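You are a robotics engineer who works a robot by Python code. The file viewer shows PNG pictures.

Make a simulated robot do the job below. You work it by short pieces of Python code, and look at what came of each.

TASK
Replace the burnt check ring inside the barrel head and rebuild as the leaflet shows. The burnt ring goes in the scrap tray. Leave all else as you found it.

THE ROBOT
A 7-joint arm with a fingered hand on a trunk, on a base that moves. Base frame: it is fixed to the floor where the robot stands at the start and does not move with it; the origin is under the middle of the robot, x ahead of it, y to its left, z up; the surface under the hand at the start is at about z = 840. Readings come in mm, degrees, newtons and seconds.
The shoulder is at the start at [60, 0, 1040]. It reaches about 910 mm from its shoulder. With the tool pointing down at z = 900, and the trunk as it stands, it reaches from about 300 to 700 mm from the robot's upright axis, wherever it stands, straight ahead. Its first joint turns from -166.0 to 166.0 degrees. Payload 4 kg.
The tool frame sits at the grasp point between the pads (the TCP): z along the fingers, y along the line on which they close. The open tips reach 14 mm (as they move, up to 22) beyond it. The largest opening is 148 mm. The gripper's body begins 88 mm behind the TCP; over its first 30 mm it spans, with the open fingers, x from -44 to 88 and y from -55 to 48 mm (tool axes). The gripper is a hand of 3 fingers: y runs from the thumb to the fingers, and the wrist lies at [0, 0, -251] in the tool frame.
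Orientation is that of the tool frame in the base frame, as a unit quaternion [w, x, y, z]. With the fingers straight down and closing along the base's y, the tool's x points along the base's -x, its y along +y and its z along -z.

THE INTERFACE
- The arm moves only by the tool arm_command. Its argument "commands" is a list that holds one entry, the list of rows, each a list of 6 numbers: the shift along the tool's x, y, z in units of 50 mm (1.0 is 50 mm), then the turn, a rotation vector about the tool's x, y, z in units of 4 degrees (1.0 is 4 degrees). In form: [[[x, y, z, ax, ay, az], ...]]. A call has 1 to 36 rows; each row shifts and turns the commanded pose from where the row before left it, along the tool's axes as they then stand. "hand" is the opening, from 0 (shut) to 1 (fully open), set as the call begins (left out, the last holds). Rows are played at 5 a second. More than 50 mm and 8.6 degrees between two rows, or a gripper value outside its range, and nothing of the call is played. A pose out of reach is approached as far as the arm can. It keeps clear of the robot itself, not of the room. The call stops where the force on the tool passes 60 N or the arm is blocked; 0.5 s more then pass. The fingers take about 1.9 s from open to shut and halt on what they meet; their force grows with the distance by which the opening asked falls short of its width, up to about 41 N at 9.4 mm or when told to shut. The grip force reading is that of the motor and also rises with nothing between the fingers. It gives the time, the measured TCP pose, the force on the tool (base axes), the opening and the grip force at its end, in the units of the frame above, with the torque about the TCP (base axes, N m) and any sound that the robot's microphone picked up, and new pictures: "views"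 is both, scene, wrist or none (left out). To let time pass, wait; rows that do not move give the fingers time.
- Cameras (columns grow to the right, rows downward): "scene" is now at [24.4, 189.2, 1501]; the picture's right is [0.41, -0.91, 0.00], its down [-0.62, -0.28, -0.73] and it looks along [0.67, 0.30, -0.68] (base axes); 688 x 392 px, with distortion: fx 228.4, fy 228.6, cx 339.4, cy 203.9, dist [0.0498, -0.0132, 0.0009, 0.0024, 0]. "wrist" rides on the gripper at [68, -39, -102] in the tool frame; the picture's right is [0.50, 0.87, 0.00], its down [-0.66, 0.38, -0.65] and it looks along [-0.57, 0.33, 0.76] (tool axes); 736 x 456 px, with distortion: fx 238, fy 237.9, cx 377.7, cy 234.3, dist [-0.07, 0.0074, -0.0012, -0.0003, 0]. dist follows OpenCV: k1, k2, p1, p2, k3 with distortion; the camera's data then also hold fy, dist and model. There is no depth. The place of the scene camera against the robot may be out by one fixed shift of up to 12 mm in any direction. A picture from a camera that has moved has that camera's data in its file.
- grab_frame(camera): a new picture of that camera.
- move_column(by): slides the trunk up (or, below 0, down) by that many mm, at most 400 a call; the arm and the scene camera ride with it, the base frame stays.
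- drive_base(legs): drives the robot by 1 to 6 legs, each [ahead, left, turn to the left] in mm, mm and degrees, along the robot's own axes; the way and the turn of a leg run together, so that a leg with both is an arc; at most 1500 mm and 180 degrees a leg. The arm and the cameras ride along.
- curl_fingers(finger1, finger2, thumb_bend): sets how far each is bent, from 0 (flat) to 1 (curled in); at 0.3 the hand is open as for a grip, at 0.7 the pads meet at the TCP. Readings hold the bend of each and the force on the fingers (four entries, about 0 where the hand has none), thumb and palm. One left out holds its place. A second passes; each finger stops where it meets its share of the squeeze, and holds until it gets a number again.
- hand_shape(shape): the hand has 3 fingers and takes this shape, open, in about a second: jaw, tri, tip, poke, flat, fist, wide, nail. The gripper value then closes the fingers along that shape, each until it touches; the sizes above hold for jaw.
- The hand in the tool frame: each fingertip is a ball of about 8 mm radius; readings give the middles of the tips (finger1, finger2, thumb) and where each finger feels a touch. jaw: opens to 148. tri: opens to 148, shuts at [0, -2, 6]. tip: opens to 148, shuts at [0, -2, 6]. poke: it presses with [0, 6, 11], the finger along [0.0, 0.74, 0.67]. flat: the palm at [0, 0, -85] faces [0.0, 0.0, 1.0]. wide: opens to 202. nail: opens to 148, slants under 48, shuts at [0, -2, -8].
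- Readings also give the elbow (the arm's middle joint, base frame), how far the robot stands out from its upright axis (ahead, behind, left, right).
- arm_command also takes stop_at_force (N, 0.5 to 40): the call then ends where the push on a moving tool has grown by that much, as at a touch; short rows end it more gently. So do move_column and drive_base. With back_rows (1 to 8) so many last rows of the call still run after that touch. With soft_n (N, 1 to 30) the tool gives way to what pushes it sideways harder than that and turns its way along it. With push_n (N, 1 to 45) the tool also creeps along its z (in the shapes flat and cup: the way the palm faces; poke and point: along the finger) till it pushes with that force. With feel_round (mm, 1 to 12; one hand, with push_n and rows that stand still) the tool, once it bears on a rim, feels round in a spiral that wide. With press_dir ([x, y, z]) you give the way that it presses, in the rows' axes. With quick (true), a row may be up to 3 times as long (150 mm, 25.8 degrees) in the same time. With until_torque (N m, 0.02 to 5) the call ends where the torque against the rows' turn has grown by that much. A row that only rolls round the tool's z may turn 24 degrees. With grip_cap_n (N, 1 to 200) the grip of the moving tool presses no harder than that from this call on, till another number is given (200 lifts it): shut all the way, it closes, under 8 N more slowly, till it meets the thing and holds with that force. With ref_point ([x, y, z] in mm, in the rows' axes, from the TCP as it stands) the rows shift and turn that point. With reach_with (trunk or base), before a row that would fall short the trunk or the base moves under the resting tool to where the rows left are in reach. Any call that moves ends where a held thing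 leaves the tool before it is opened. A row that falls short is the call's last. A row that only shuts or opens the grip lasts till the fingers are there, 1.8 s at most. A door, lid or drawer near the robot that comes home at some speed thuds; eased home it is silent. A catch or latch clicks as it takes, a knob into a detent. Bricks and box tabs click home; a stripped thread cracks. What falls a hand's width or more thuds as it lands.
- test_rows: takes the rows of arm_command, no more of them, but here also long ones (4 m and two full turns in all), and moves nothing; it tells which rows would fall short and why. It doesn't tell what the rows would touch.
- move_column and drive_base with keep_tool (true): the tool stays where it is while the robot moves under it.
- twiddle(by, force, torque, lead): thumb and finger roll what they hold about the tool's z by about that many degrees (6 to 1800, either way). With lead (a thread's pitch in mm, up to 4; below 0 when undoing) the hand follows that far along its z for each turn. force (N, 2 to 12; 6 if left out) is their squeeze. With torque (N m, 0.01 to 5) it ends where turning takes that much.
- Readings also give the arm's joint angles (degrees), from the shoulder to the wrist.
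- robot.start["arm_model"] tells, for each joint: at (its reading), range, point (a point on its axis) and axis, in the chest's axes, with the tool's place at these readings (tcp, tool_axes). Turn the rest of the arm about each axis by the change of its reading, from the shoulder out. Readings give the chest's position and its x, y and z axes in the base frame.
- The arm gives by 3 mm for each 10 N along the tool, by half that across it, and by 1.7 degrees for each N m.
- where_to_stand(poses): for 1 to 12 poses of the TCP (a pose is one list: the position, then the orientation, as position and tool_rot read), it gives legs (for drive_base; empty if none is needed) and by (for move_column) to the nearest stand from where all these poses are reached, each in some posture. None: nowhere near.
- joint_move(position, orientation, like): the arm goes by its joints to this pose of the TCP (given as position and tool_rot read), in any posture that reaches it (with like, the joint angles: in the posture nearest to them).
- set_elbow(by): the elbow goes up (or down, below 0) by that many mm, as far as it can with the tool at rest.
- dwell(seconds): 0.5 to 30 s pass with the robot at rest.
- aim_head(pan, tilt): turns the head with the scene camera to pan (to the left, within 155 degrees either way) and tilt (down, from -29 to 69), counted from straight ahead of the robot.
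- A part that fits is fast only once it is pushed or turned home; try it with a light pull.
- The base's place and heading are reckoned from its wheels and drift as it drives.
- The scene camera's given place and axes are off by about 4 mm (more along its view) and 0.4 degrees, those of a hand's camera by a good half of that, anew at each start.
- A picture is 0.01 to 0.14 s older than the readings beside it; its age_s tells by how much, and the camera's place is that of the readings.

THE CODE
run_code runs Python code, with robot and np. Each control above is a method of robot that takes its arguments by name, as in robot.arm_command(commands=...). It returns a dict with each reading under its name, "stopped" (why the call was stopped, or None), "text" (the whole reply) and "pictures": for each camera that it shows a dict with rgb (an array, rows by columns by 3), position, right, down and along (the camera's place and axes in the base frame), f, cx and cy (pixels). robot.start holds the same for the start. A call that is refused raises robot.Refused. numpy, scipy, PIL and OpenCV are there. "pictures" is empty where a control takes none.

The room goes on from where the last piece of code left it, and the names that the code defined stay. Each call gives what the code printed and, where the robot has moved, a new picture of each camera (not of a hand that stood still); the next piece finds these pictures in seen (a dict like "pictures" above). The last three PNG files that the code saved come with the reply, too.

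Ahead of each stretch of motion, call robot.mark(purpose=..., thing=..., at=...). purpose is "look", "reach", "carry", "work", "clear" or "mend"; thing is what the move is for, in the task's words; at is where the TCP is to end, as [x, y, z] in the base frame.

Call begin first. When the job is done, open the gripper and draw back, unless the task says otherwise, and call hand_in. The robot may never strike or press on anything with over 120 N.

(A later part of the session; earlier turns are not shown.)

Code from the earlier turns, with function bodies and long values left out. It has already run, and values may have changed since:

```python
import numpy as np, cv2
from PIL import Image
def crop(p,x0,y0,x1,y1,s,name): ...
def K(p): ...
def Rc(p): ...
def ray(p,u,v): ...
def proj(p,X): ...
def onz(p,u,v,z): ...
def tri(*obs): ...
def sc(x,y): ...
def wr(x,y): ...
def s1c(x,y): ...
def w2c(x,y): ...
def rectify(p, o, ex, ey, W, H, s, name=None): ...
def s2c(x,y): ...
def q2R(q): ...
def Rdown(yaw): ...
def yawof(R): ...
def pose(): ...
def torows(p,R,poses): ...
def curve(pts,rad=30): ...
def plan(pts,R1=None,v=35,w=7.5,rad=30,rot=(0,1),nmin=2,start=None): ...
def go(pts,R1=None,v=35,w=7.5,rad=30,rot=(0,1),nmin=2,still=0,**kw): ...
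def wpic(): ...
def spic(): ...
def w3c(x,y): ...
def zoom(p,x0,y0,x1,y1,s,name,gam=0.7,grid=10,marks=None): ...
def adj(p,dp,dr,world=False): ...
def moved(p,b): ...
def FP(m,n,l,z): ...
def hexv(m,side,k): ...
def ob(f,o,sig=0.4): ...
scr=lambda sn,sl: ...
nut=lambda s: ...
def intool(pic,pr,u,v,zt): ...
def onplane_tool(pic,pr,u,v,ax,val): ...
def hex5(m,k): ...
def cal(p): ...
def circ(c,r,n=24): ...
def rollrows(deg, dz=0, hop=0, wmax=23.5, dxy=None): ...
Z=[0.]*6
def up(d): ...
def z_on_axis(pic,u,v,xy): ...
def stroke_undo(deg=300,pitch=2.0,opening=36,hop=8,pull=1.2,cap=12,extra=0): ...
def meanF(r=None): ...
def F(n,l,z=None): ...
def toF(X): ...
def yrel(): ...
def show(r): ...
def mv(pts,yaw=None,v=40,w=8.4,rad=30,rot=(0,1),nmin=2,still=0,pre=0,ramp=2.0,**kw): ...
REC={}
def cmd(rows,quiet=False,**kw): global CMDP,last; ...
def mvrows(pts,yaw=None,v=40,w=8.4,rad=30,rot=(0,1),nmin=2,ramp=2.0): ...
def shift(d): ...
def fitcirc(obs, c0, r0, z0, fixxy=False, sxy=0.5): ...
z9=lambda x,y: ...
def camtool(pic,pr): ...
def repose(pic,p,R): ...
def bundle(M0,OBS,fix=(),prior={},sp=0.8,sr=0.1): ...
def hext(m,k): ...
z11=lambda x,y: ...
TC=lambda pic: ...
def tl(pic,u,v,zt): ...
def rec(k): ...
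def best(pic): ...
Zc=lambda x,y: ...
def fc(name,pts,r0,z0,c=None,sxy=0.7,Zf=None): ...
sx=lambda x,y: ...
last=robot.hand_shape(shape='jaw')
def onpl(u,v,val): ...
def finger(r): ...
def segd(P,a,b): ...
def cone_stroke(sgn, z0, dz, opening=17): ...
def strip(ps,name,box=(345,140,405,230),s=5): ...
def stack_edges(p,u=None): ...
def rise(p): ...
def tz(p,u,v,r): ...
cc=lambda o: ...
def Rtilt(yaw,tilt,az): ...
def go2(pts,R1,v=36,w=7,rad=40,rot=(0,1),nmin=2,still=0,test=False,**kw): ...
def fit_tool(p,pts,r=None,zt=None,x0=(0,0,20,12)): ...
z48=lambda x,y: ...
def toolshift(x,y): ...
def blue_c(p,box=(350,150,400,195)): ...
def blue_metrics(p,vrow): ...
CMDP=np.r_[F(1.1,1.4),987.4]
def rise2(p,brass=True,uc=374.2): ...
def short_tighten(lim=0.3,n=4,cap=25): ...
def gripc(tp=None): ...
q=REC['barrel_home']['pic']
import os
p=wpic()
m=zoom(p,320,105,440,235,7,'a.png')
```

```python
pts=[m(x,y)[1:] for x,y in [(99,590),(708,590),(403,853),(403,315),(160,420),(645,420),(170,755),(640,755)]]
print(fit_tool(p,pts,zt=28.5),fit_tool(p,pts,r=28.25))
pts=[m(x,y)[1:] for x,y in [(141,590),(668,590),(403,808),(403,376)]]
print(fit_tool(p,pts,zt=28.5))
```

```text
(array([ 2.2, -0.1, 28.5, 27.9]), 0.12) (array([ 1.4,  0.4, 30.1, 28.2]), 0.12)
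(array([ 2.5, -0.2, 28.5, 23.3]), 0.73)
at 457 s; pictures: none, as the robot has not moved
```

```python
t=CMDP[:2]+toolshift(1.8,0.1)
r=mv([np.r_[t,880],np.r_[t,862]],yaw=-30,v=14,rad=5,quiet=True)
r=cmd([Z],hand=0,grip_cap_n=15)
print(gripc(),last['fingertips'])
rec('band1_grip2')
```

```text
t 460.1 pos [446.8, 424.5, 861.9] F-frame [-21.5 201.7] yaw -30.3 tilt [0.3, 0.3] F [0.1, -0.06, 0.2] T [0.02, -0.02, 0.03] w 51.4 gf 15.7 stop None
    touch: [[24.1, 14.4, 5.8], [-25.9, 15.4, 6.1], [-0.4, -26.8, 4.6]]
      cmd [-21.8 201.5 862. ]
[-0.8  1.8] [[28.4, 16.4, 5.7], [-29.6, 17.1, 5.7], [0.2, -30.8, 5.4]]
at 460 s; pictures: scene, wrist
```

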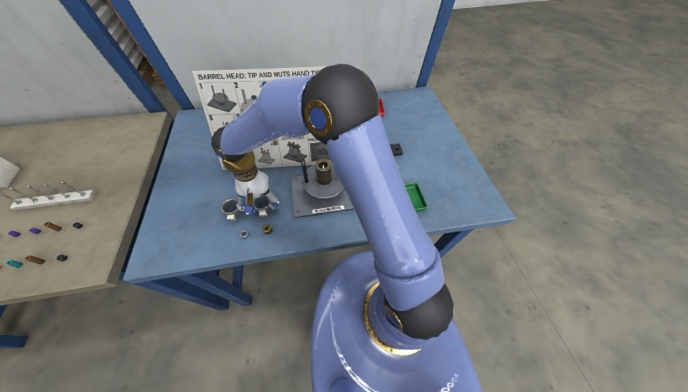

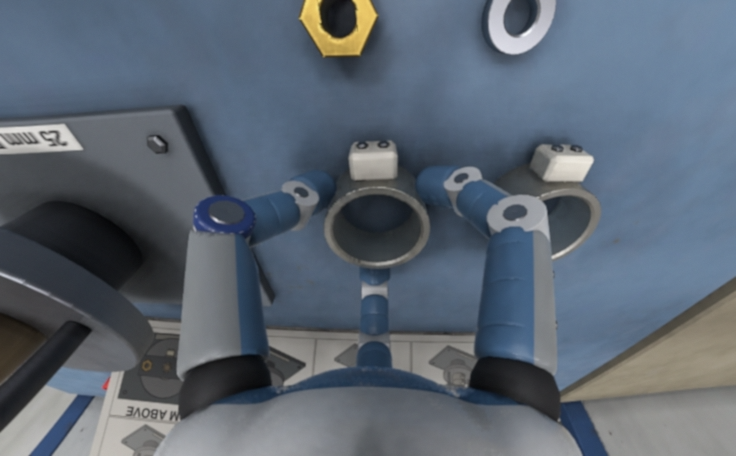

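```python
robot.mark(purpose='carry',thing='lower heater band',at=[float(x) for x in F(-1,-2,938)])
c=toF(CMDP)
r=mv([F(c[0],c[1],990),F(-12,130,1060),F(-1,-2,1060),F(-1,-2,1011)],yaw=-30,v=34,rad=25,still=1)
p=wpic();m=zoom(p,310,110,445,280,6,'a.png')
```

```text
t 463.3 pos [528.1, 236.3, 1010.6] F-frame [ 0.1 -2.1] yaw -30.3 tilt [-0.3, -0.3] F [-0.5, 0.2, -0.8] T [0.0, 0.0, 0.04] w 49.6 gf 14.8 stop None
    touch: [[23.8, 16.1, 6.7], [-24.3, 16.1, 5.7], [-0.2, -24.6, 5.7]]
      cmd [  -0.7   -2.  1010.9]
at 463 s; pictures: scene, wrist, a.png
```

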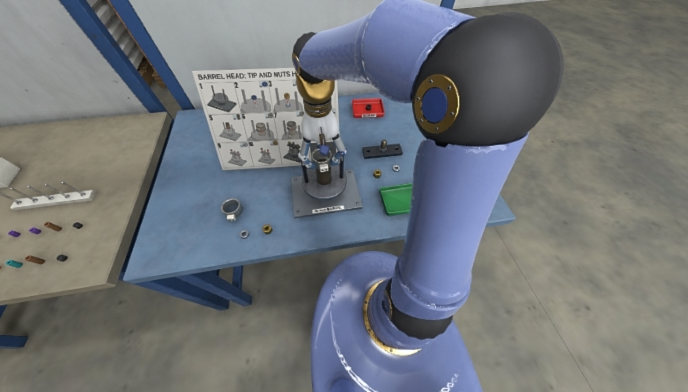

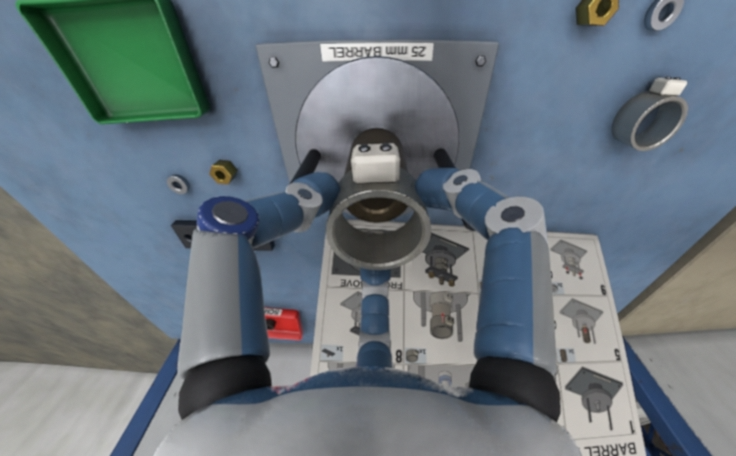

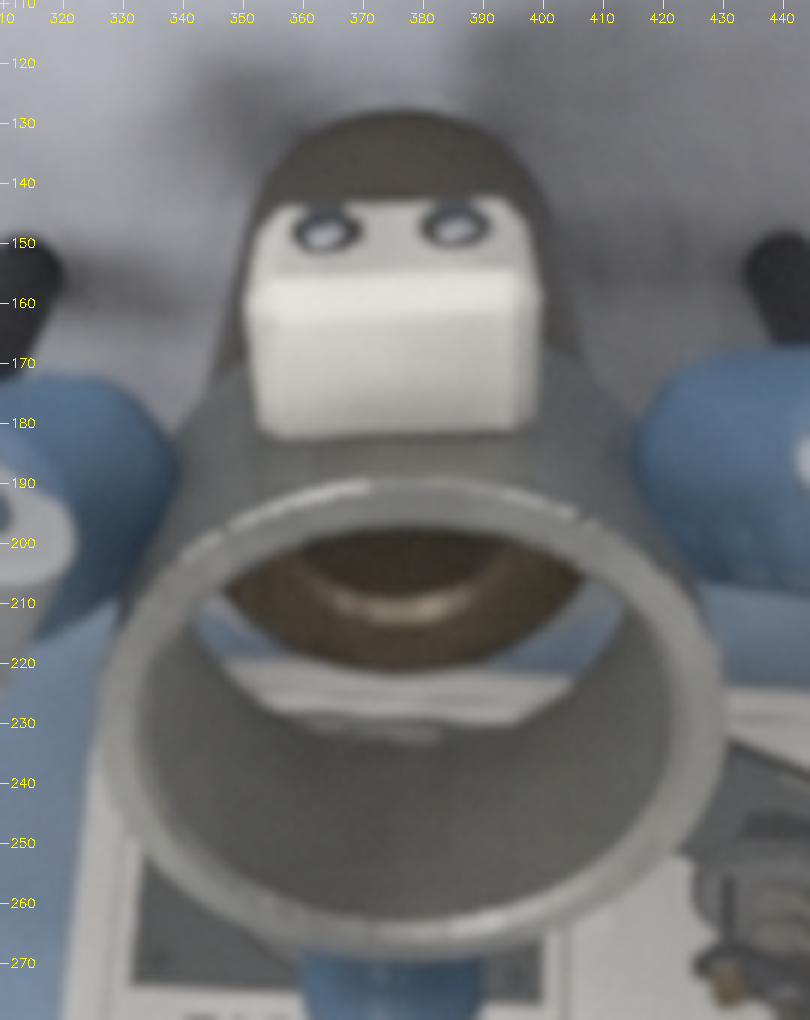

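```python
pb=[m(x,y)[1:] for x,y in [(100,715),(727,700),(410,478),(415,962),(185,555),(630,540),(180,875),(650,865)]]
print('band',fit_tool(p,pb,zt=-8.5),fit_tool(p,pb,r=28))
pr=[m(x,y)[1:] for x,y in [(403,673),(300,652),(500,652),(225,595),(580,587)]]
print('barrel top',fit_tool(p,pr,zt=28.3,r=23.5),fit_tool(p,pr,zt=28.3))
pl=[m(x,y)[1:] for x,y in [(403,108),(320,130),(485,130),(268,185),(535,180)]]
print('barrel bottom',fit_tool(p,pl,zt=94.8,r=23.5),fit_tool(p,pl,zt=94.8))
pi=[m(x,y)[1:] for x,y in [(410,745),(280,713),(520,722),(205,640),(612,640)]]
print('band bottom inner',fit_tool(p,pi,zt=22,r=24.3),fit_tool(p,pi,zt=22))
print(gripc())
# reference: barrel top in the picture when set down
q=REC['barrel_set']['pic'];m2=zoom(q,320,130,435,280,6,'b.png');print(toF(REC['barrel_set']['p']),toF(REC['barrel_set']['cmd']))
```

```text
band (array([-0.9,  2.5, -8.5, 27.7]), 0.43) (array([-1.7,  2.9, -7.4, 28. ]), 0.43)
barrel top (array([ 1.7, -0.7, 28.3, 23.5]), 0.18) (array([ 1. , -0.3, 28.3, 22.8]), 0.03)
barrel bottom (array([-0.8,  1.2, 94.8, 23.5]), 0.33) (array([ 0.8,  0.2, 94.8, 22. ]), 0.06)
band bottom inner (array([-2.1,  2.8, 22. , 24.3]), 0.13) (array([-2.5,  2.9, 22. , 24. ]), 0.07)
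[-1.7  2.8]
[ -0.6  -3.6 974.4] [ -0.8  -1.7 974.4]
at 463 s; pictures: b.png
```

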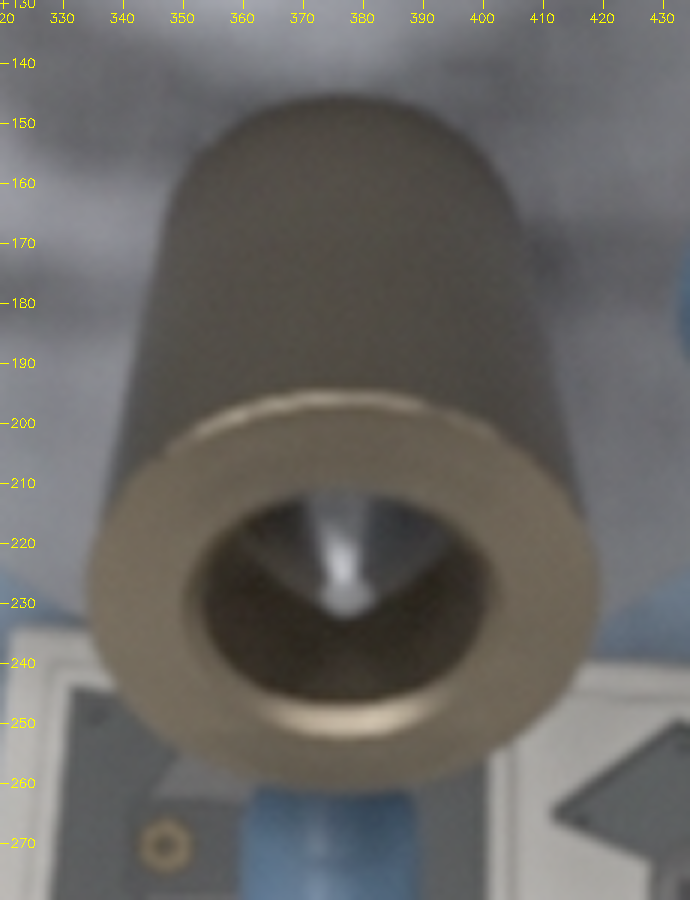

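```python
pq=[m2(x,y)[1:] for x,y in [(87,585),(601,585),(344,388),(344,793)]]
print(fit_tool(q,pq,zt=-8.1))
s=toolshift(2.6,-2.9)
r=cmd([shift([s[0]*.6,s[1]*.6,-1]),shift([s[0]*.4,s[1]*.4,-2])]+[up(-1.5)]*8,stop_at_force=4)
p=wpic();m=zoom(p,310,110,445,280,6,'a.png')
```

```text
(array([ 0.1,  1. , -8.1, 22.9]), 0.28)
t 465.7 pos [526.6, 234.7, 994.9] F-frame [-1.8 -3.2] yaw -30.3 tilt [-0.2, -0.3] F [0.0, -0.4, -1.7] T [0.01, 0.01, 0.02] w 49.1 gf 15.0 stop None
    touch: [[24.4, 16.2, 5.7], [-25.7, 16.5, 6.4], [-0.6, -24.0, 5.4]]
      cmd [ -4.5  -3.3 995.9]
at 466 s; pictures: scene, wrist, a.png
```

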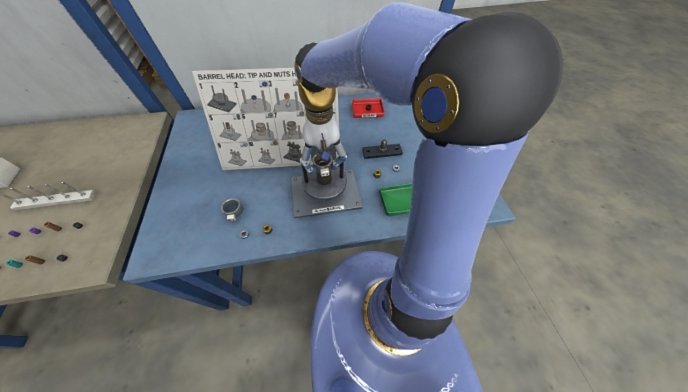

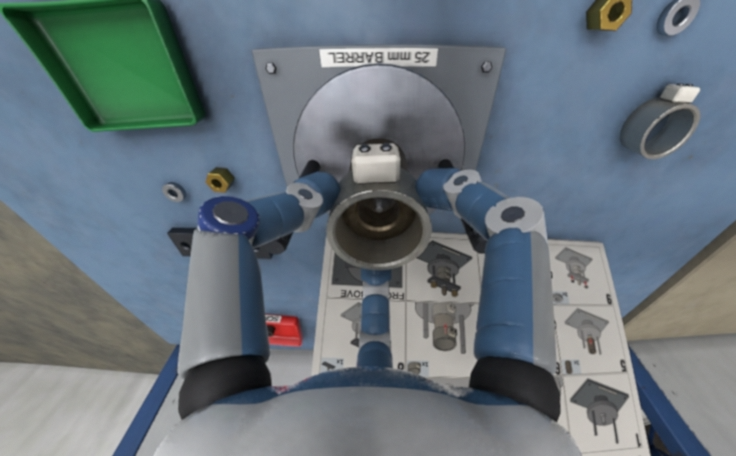

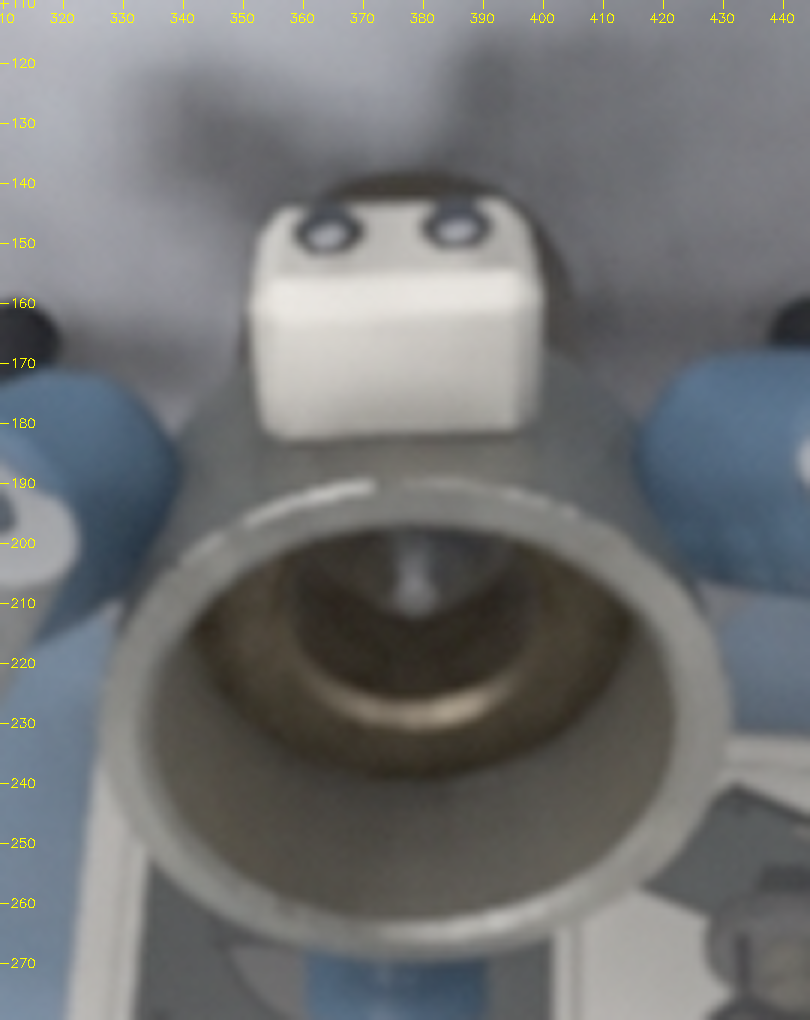

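```python
r=cmd([up(-4)]*13+[up(-2)]*2+[up(-1)]*4,stop_at_force=5)
```

```text
t 470.0 pos [525.4, 235.1, 936.8] F-frame [-2.8 -2.5] yaw -30.2 tilt [-0.1, -0.2] F [0.9, -0.5, 1.4] T [0.07, -0.03, -0.02] w 49.8 gf 15.7 stop None
    touch: [[24.3, 16.8, 6.2], [-24.5, 17.1, 6.0], [-0.9, -24.8, 5.4]]
      cmd [ -4.8  -3.6 935.9]
at 470 s; pictures: scene, wrist
```

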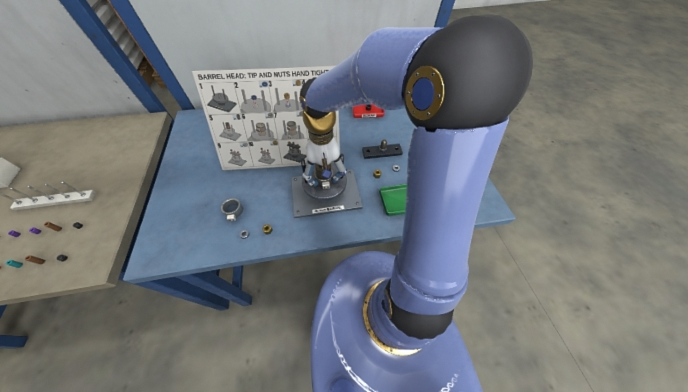

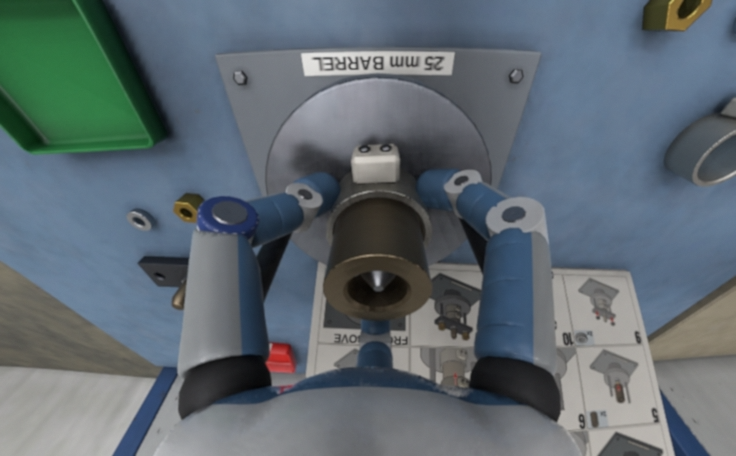

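```python
robot.mark(purpose='clear',thing='lower heater band',at=[float(x) for x in F(-2,-2,1045)])
r=cmd([up(0.5),Z],hand=72/148)
rec('band1_set')
robot.mark(purpose='reach',thing='upper heater band',at=[float(x) for x in F(-20.5,298,862)])
r=mv([F(-2.5,-2.5,960),F(-2,-2,1045),F(-12,170,1045),F(-20.5,298,960),F(-20.5,298,898)],yaw=-30,v=38,rad=22,still=1)
p=wpic();m=zoom(p,320,105,440,235,7,'a.png')
```

```text
t 471.6 pos [524.5, 233.7, 937.3] F-frame [-4.1 -3.5] yaw -30.4 tilt [-0.1, -0.2] F [-1.2, -0.7, -0.9] T [0.0, 0.0, -0.02] w 71.5 gf 0.1 stop None
      cmd [ -4.8  -3.6 936.4]
t 475.1 pos [419.0, 514.8, 897.5] F-frame [-21.2 296.2] yaw -29.8 tilt [-0.2, 0.3] F [0.2, -0.2, -1.0] T [0.0, 0.01, -0.01] w 71.5 gf 0.1 stop None
      cmd [-20.7 297.6 897.9]
at 475 s; pictures: scene, wrist, a.png
```

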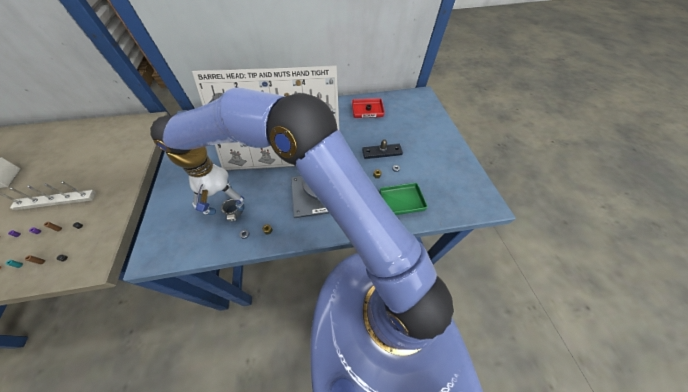

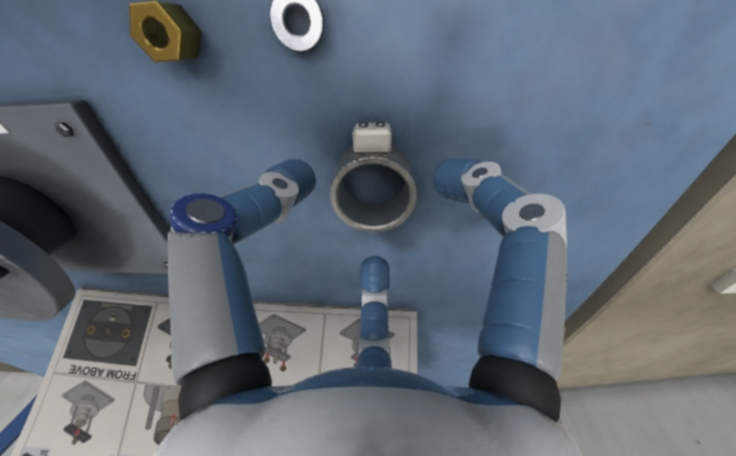

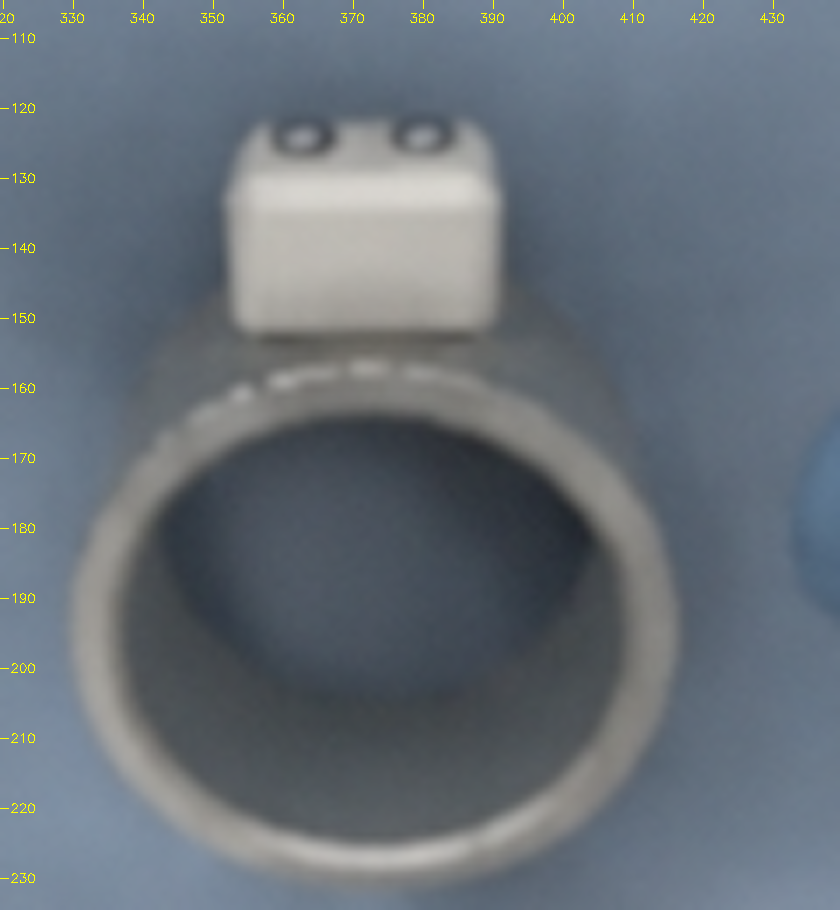

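```python
pts=[m(x,y)[1:] for x,y in [(70,630),(680,630),(375,887),(375,359)]]
f1=fit_tool(p,pts,zt=27.3);f2=fit_tool(p,pts,r=28);print(f1,f2)
off=(f1[0][:2]+f2[0][:2])/2-np.array([-0.5,1.0])
print(off)
assert np.linalg.norm(off)<4
t=CMDP[:2]+toolshift(*off)
r=mv([np.r_[t,880],np.r_[t,862]],yaw=-30,v=14,rad=5,quiet=True)
r=cmd([Z],hand=0,grip_cap_n=15)
print(gripc(),last['fingertips'])
assert 47<last['width']<54
robot.mark(purpose='carry',thing='upper heater band',at=[float(x) for x in F(-3,-3,968)])
c=toF(CMDP)
r=mv([F(c[0],c[1],930),F(-14,150,1060),F(-3.5,-3,1060),F(-3.5,-3,1011)],yaw=-30,v=36,rad=25,still=1)
p=wpic();m=zoom(p,310,110,445,280,6,'a.png');print(gripc())
```

```text
(array([-2.1, -0.6, 27.3, 28.1]), 0.09) (array([-1.8, -0.8, 26.7, 28. ]), 0.09)
[-1.4 -1.7]
t 477.5 pos [418.6, 514.8, 862.3] F-frame [-21.6 296.3] yaw -29.7 tilt [0.2, -0.1] F [-0.13, 0.01, 0.21] T [0.01, 0.0, 0.02] w 51.2 gf 14.8 stop None
    touch: [[23.6, 13.2, 5.6], [-24.2, 15.0, 6.3], [-0.8, -28.1, 7.0]]
      cmd [-20.9 295.8 862.1]
[-0.5 -0.1] [[28.6, 16.0, 6.2], [-28.9, 17.2, 6.1], [-0.5, -33.4, 5.5]]
t 481.0 pos [523.3, 233.2, 1011.7] F-frame [-5.4 -3.7] yaw -29.8 tilt [-0.1, -0.1] F [0.2, 0.5, -1.2] T [-0.02, -0.02, 0.01] w 50.9 gf 14.9 stop None
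    touch: [[23.5, 12.3, 5.2], [-24.2, 15.6, 6.3], [-1.0, -27.9, 6.4]]
      cmd [  -4.    -3.2 1011.2]
[-0.7 -0.4]
at 481 s; pictures: scene, wrist, a.png
```

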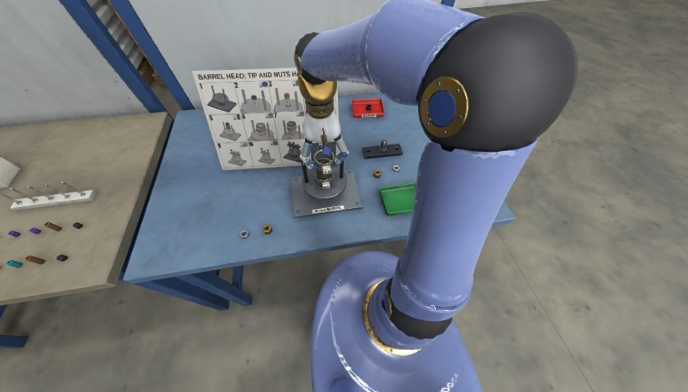

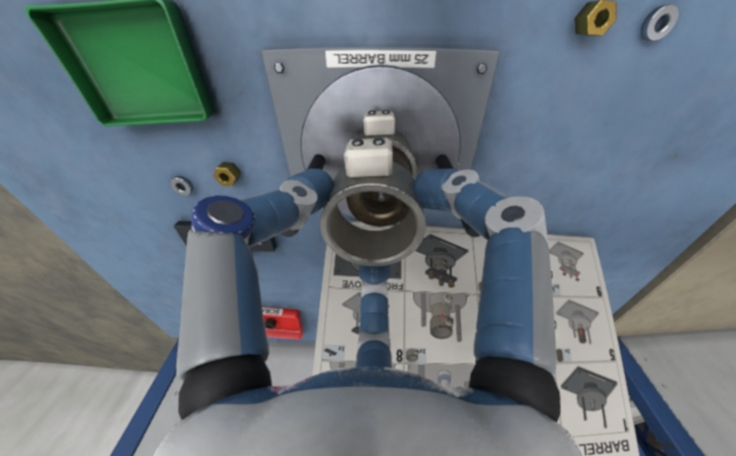

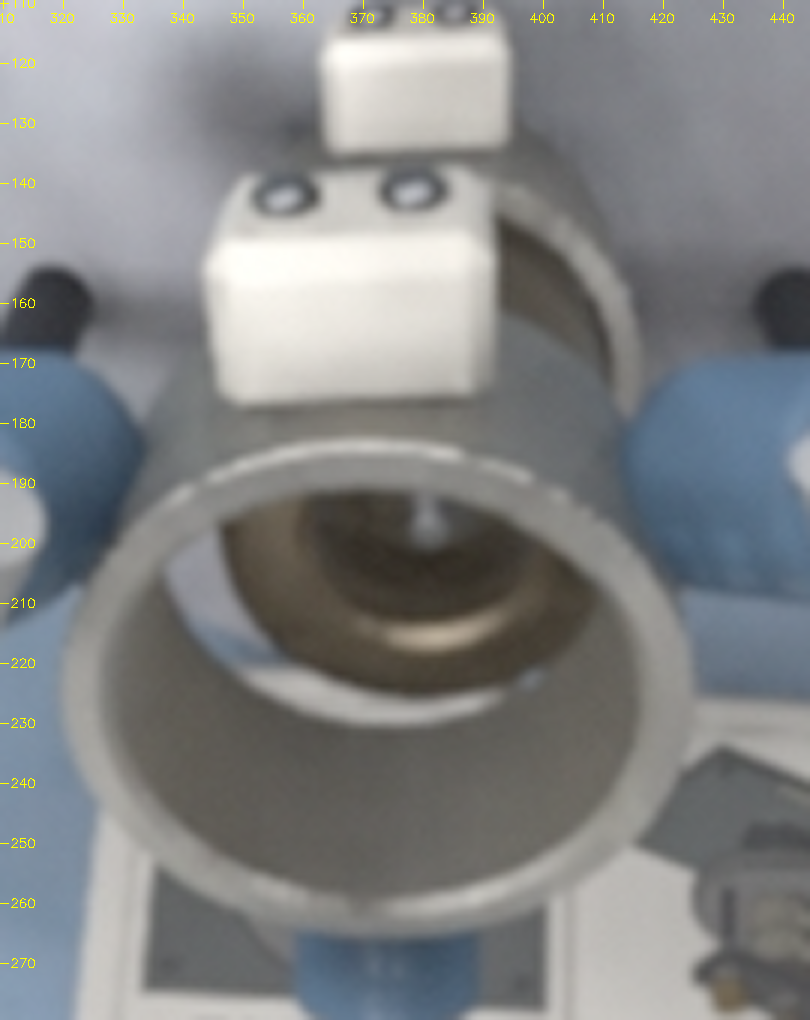

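```python
pb=[m(x,y)[1:] for x,y in [(62,690),(695,680),(375,436),(378,937)]]
print('band',fit_tool(p,pb,zt=-8.5),fit_tool(p,pb,r=28))
pr=[m(x,y)[1:] for x,y in [(425,694),(300,660),(540,668),(220,540),(245,605),(595,620)]]
print('barrel top',fit_tool(p,pr,zt=28.8,r=22.9),fit_tool(p,pr,zt=28.8))
pi=[m(x,y)[1:] for x,y in [(385,726),(260,695),(520,695),(165,590),(200,648)]]
print('band bottom inner',fit_tool(p,pi,zt=22,r=24),fit_tool(p,pi,zt=22))
print('apex',tl(p,*m(427,528)[1:],32.3))
```

```text
band (array([ 0.5, -1.8, -8.5, 27.7]), 0.25) (array([-0.3, -1.4, -7.5, 28. ]), 0.25)
barrel top (array([-0.5,  4.2, 28.8, 22.9]), 0.16) (array([-0.8,  4.3, 28.8, 22.7]), 0.14)
band bottom inner (array([-1.3, -0.5, 22. , 24. ]), 0.2) (array([-0.4, -0.6, 22. , 24.7]), 0.11)
apex [-2.1  5.1 32.3]
at 481 s; pictures: none, as the robot has not moved
```

```python
s=toolshift(0.0,4.9)
r=cmd([shift([s[0]*.6,s[1]*.6,-1]),shift([s[0]*.4,s[1]*.4,-2])]+[up(-1.5)]*6+[up(-3.5)]*7+[up(-2)]*3+[up(-1)]*3,stop_at_force=4.5)
p=wpic();m=zoom(p,310,110,445,280,6,'a.png')
```

```text
t 485.5 pos [525.4, 238.1, 968.5] F-frame [-1.9  0.4] yaw -29.9 tilt [-0.1, -0.1] F [2.2, 0.5, 1.0] T [-0.04, -0.02, 0.03] w 50.5 gf 15.4 stop None
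    touch: [[24.1, 13.8, 5.1], [-24.1, 15.7, 6.2], [-0.8, -28.1, 6.6]]
      cmd [ -1.6   1.  965.7]
at 486 s; pictures: scene, wrist, a.png
```

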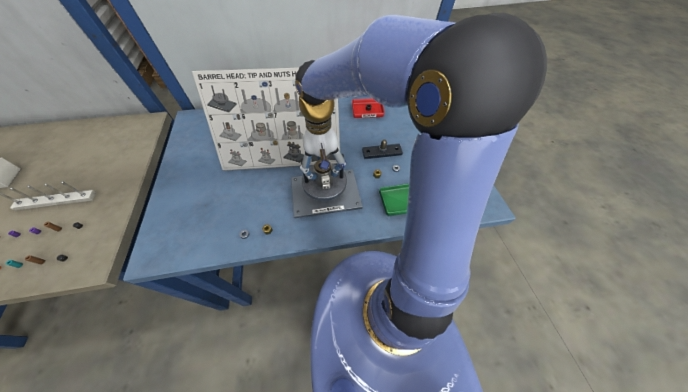

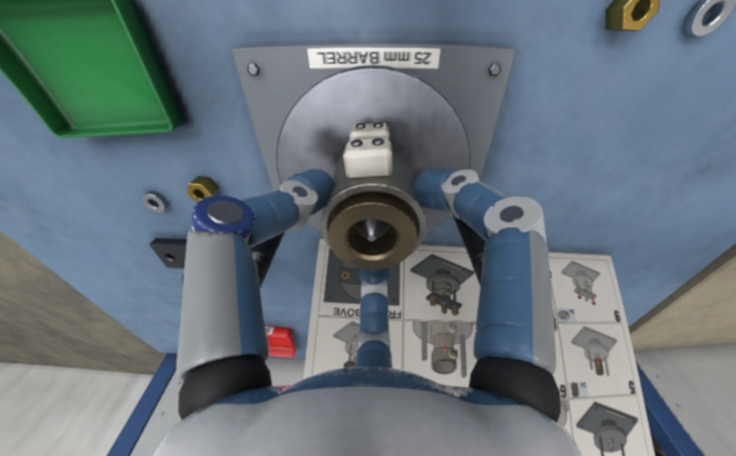

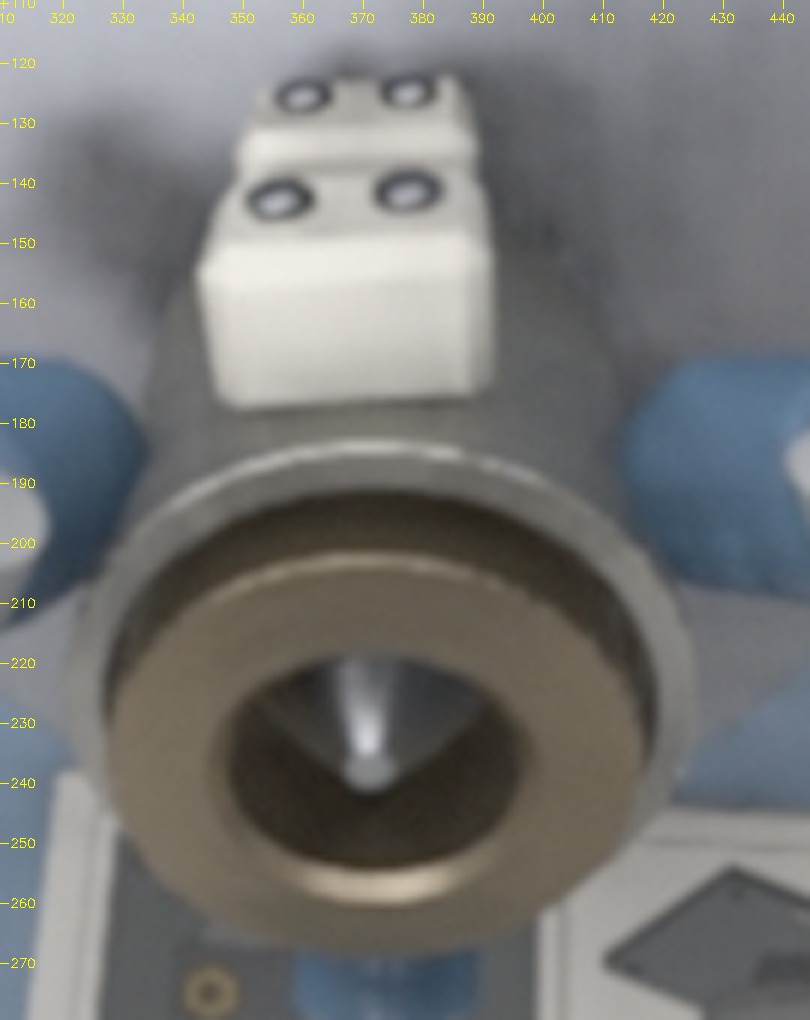

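```python
print(toF(REC['plate_park']['p']),toF(REC['plate_park']['cmd']),gripc(REC['plate_park']['tips']),REC['plate_park']['w'])
print(toF(REC['plate_home']['p']),toF(REC['plate_home']['cmd']),gripc(REC['plate_home']['tips']),REC['plate_home']['w'])
robot.mark(purpose='clear',thing='upper heater band',at=[float(x) for x in F(-1.5,0,1045)])
r=cmd([up(1),Z],hand=72/148)
rec('band2_set')
r=mv([F(-1.5,0,1020)],yaw=-30,v=26,quiet=True)
robot.mark(purpose='reach',thing='clamp plate',at=[float(x) for x in F(150,-235,886.5)])
r=mv([F(-1.5,0,1050),F(30,-170,1050),F(150,-235,975),F(150,-235,922)],yaw=-30,v=38,rad=25,still=1,hand=40/148)
p=wpic();m=zoom(p,240,110,520,250,4,'a.png')
strip([REC['band2_home']['pic'],REC['band2_set']['pic']],'b.png',(290,100,470,290))
```

```text
[ 150.9 -234.7  886.7] [ 150.  -235.   885.4] [-1.5 -0.7] 18.8
[  -1.5    0.1 1029.4] [  -1.     0.  1029.3] [-1.2 -0.8] 17.5
t 487.1 pos [524.7, 239.2, 968.8] F-frame [-2.3  1.6] yaw -29.9 tilt [-0.1, 0.0] F [-0.3, -0.6, 0.2] T [0.01, 0.01, -0.02] w 71.3 gf 0.1 stop None
      cmd [ -1.8   1.2 967.2]
t 492.0 pos [742.7, 60.9, 921.3] F-frame [ 152.9 -233.4] yaw -29.8 tilt [-0.1, -0.1] F [0.6, -0.2, -0.7] T [0.02, 0.0, -0.02] w 39.8 gf 0.1 stop None
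      cmd [ 150.7 -234.6  921.8]
at 492 s; pictures: scene, wrist, a.png
```

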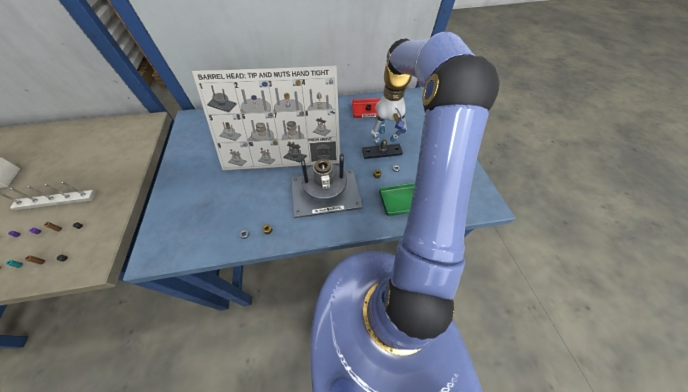

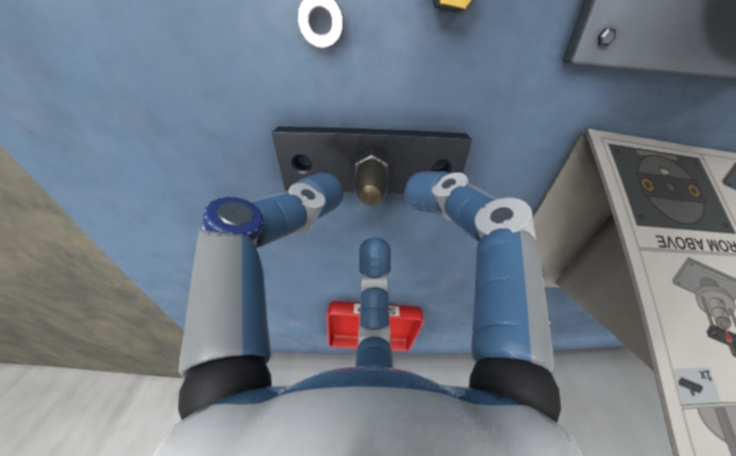

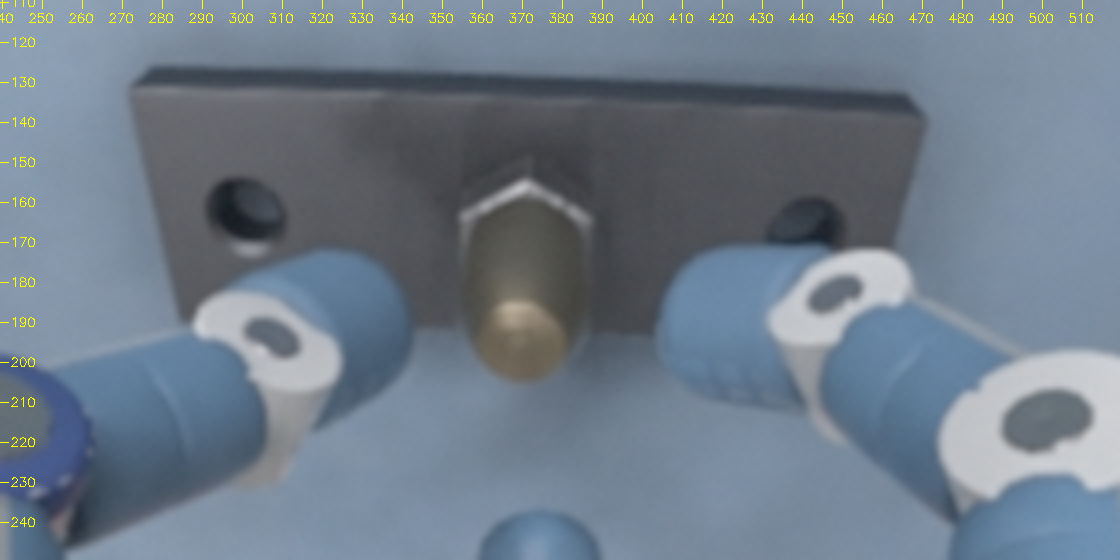

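```python
zt=921.5-852.6
A=tl(p,*m(131,89)[1:],zt);B=tl(p,*m(927,116)[1:],zt);H1=tl(p,*m(247,210)[1:],zt);H2=tl(p,*m(806,229)[1:],zt)
print(A,B,np.linalg.norm(A-B),np.degrees(np.arctan2(*(B-A)[1::-1])))
print(H1,H2,np.linalg.norm(H1-H2),np.degrees(np.arctan2(*(H2-H1)[1::-1])),(H1+H2)/2)
print('nozzle top',tl(p,*m(521,340)[1:],921.5-894.5))
def plate_ang(q,zt,name):
    return zoom(q,220,110,540,290,4,name)
m2=plate_ang(REC['plate_home']['pic'],0,'b.png');m3=plate_ang(REC['plate_park']['pic'],0,'c.png')
```

```text
[-12.7 -78.   68.9] [54.8 48.4 68.9] 143.27170513035426 61.93633485335819
[-24.5 -52.1  68.9] [26.2 43.5 68.9] 108.2354455209357 62.08294457045315 [ 0.8 -4.3 68.9]
nozzle top [-0.8 -3.8 27. ]
at 492 s; pictures: b.png, c.png
```

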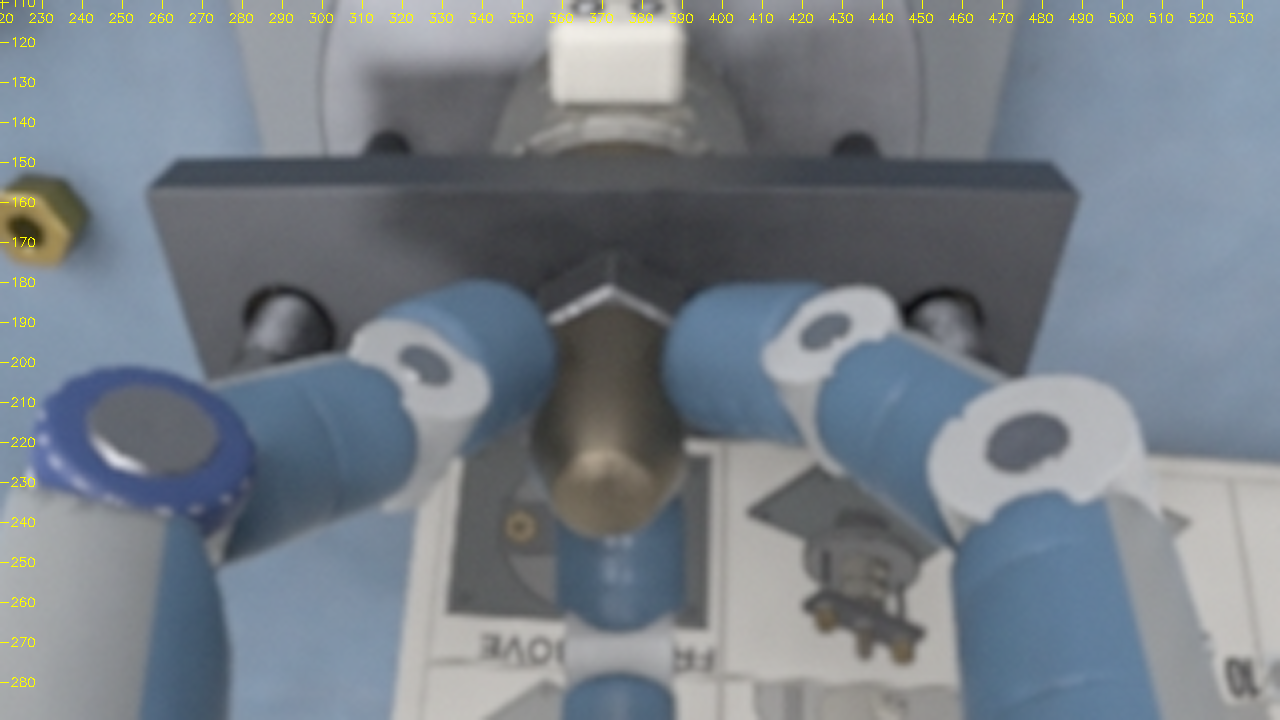

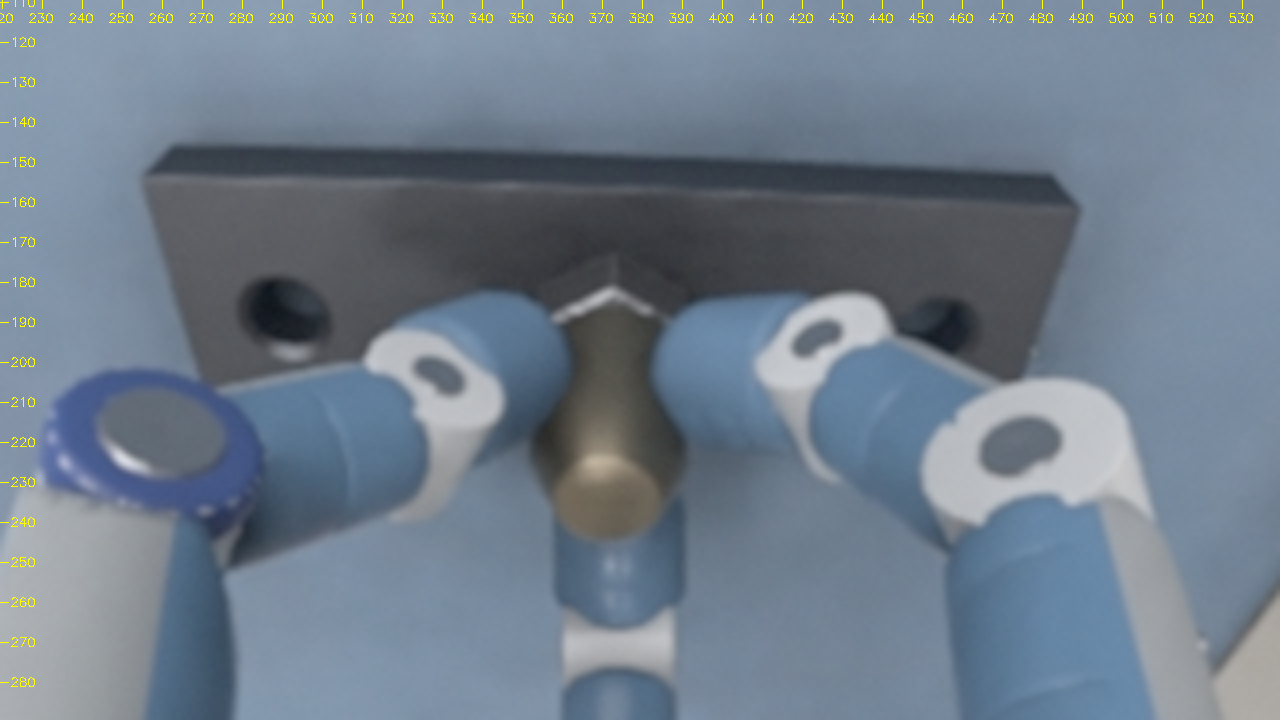

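```python
t=CMDP[:2]+toolshift(0.4,-3.7)
r=mv([np.r_[t,905],np.r_[t,886.6]],yaw=-31.9,v=14,rad=5,quiet=True)
r=cmd([Z],hand=0,grip_cap_n=28)
print(gripc(),last['fingertips'])
p=wpic();m=zoom(p,220,110,540,290,4,'a.png')
```

```text
t 495.6 pos [739.5, 57.7, 885.1] F-frame [ 148.8 -235.5] yaw -31.6 tilt [-0.3, -0.2] F [0.55, 0.61, -0.11] T [0.04, -0.02, 0.01] w 18.4 gf 25.2 stop None
    touch: [[8.0, 5.3, 5.5], [-10.9, 5.6, 6.0], [-0.3, -9.5, 4.7]]
      cmd [ 148.6 -236.6  886. ]
[-1.2  1.3] [[13.8, 7.4, 5.3], [-15.5, 8.9, 5.4], [0.8, -14.8, 5.1]]
at 496 s; pictures: scene, wrist, a.png
```

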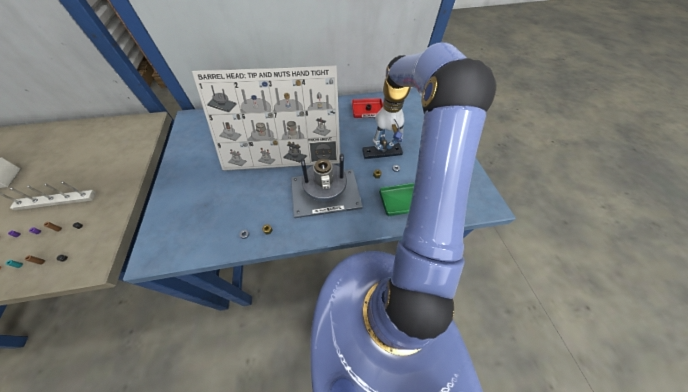

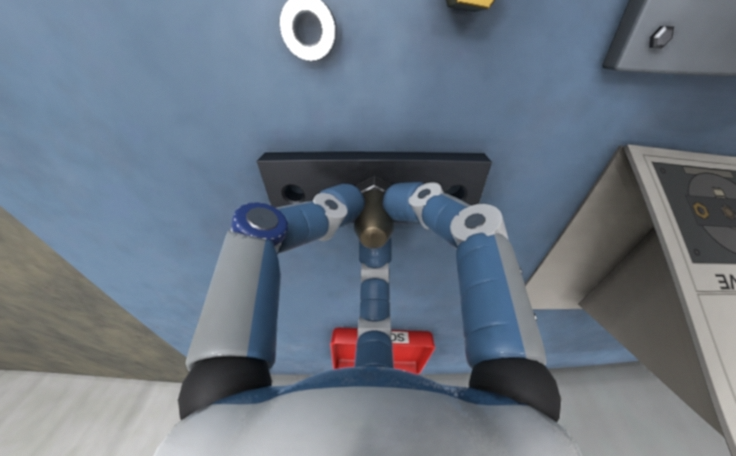

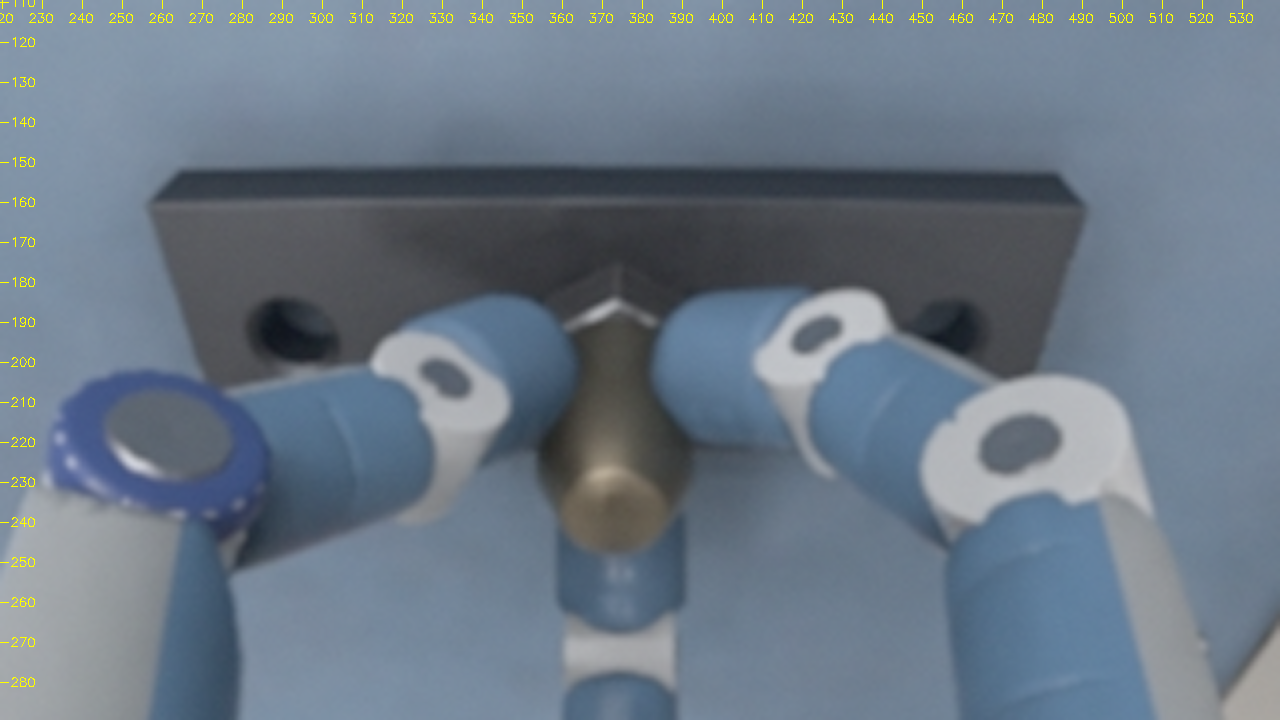

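```python
robot.mark(purpose='carry',thing='clamp plate',at=[float(x) for x in F(-1.5,-1,1029.5)])
c=toF(CMDP)
r=mv([F(c[0],c[1],910)],yaw=-31.9,v=8,quiet=True)
print(last['wrist_force'],last['torque'],last['width'])
assert last['wrist_force'][2]<-6
r=mv([F(c[0],c[1],985),F(20,-170,1080),F(-1.5,-1,1080),F(-1.5,-1,1062)],yaw=-30,v=24,rad=40,ramp=3,still=2)
p=wpic();m=zoom(p,220,100,540,290,4,'a.png');print(gripc())
```

```text
[-0.7, 0.7, -8.1] [0.0, -0.01, 0.01] 18.0
t 501.9 pos [526.6, 239.8, 1062.0] F-frame [-0.3  1.7] yaw -30.0 tilt [-0.0, -0.1] F [-0.19, -0.14, -8.75] T [0.0, 0.01, -0.01] w 17.3 gf 28.1 stop None
    touch: [[10.9, 2.4, 5.9], [-8.1, 8.5, 5.4], [-0.1, -10.3, 5.0]]
      cmd [  -1.5   -1.  1062. ]
[0.  0.6]
at 502 s; pictures: scene, wrist, a.png
```

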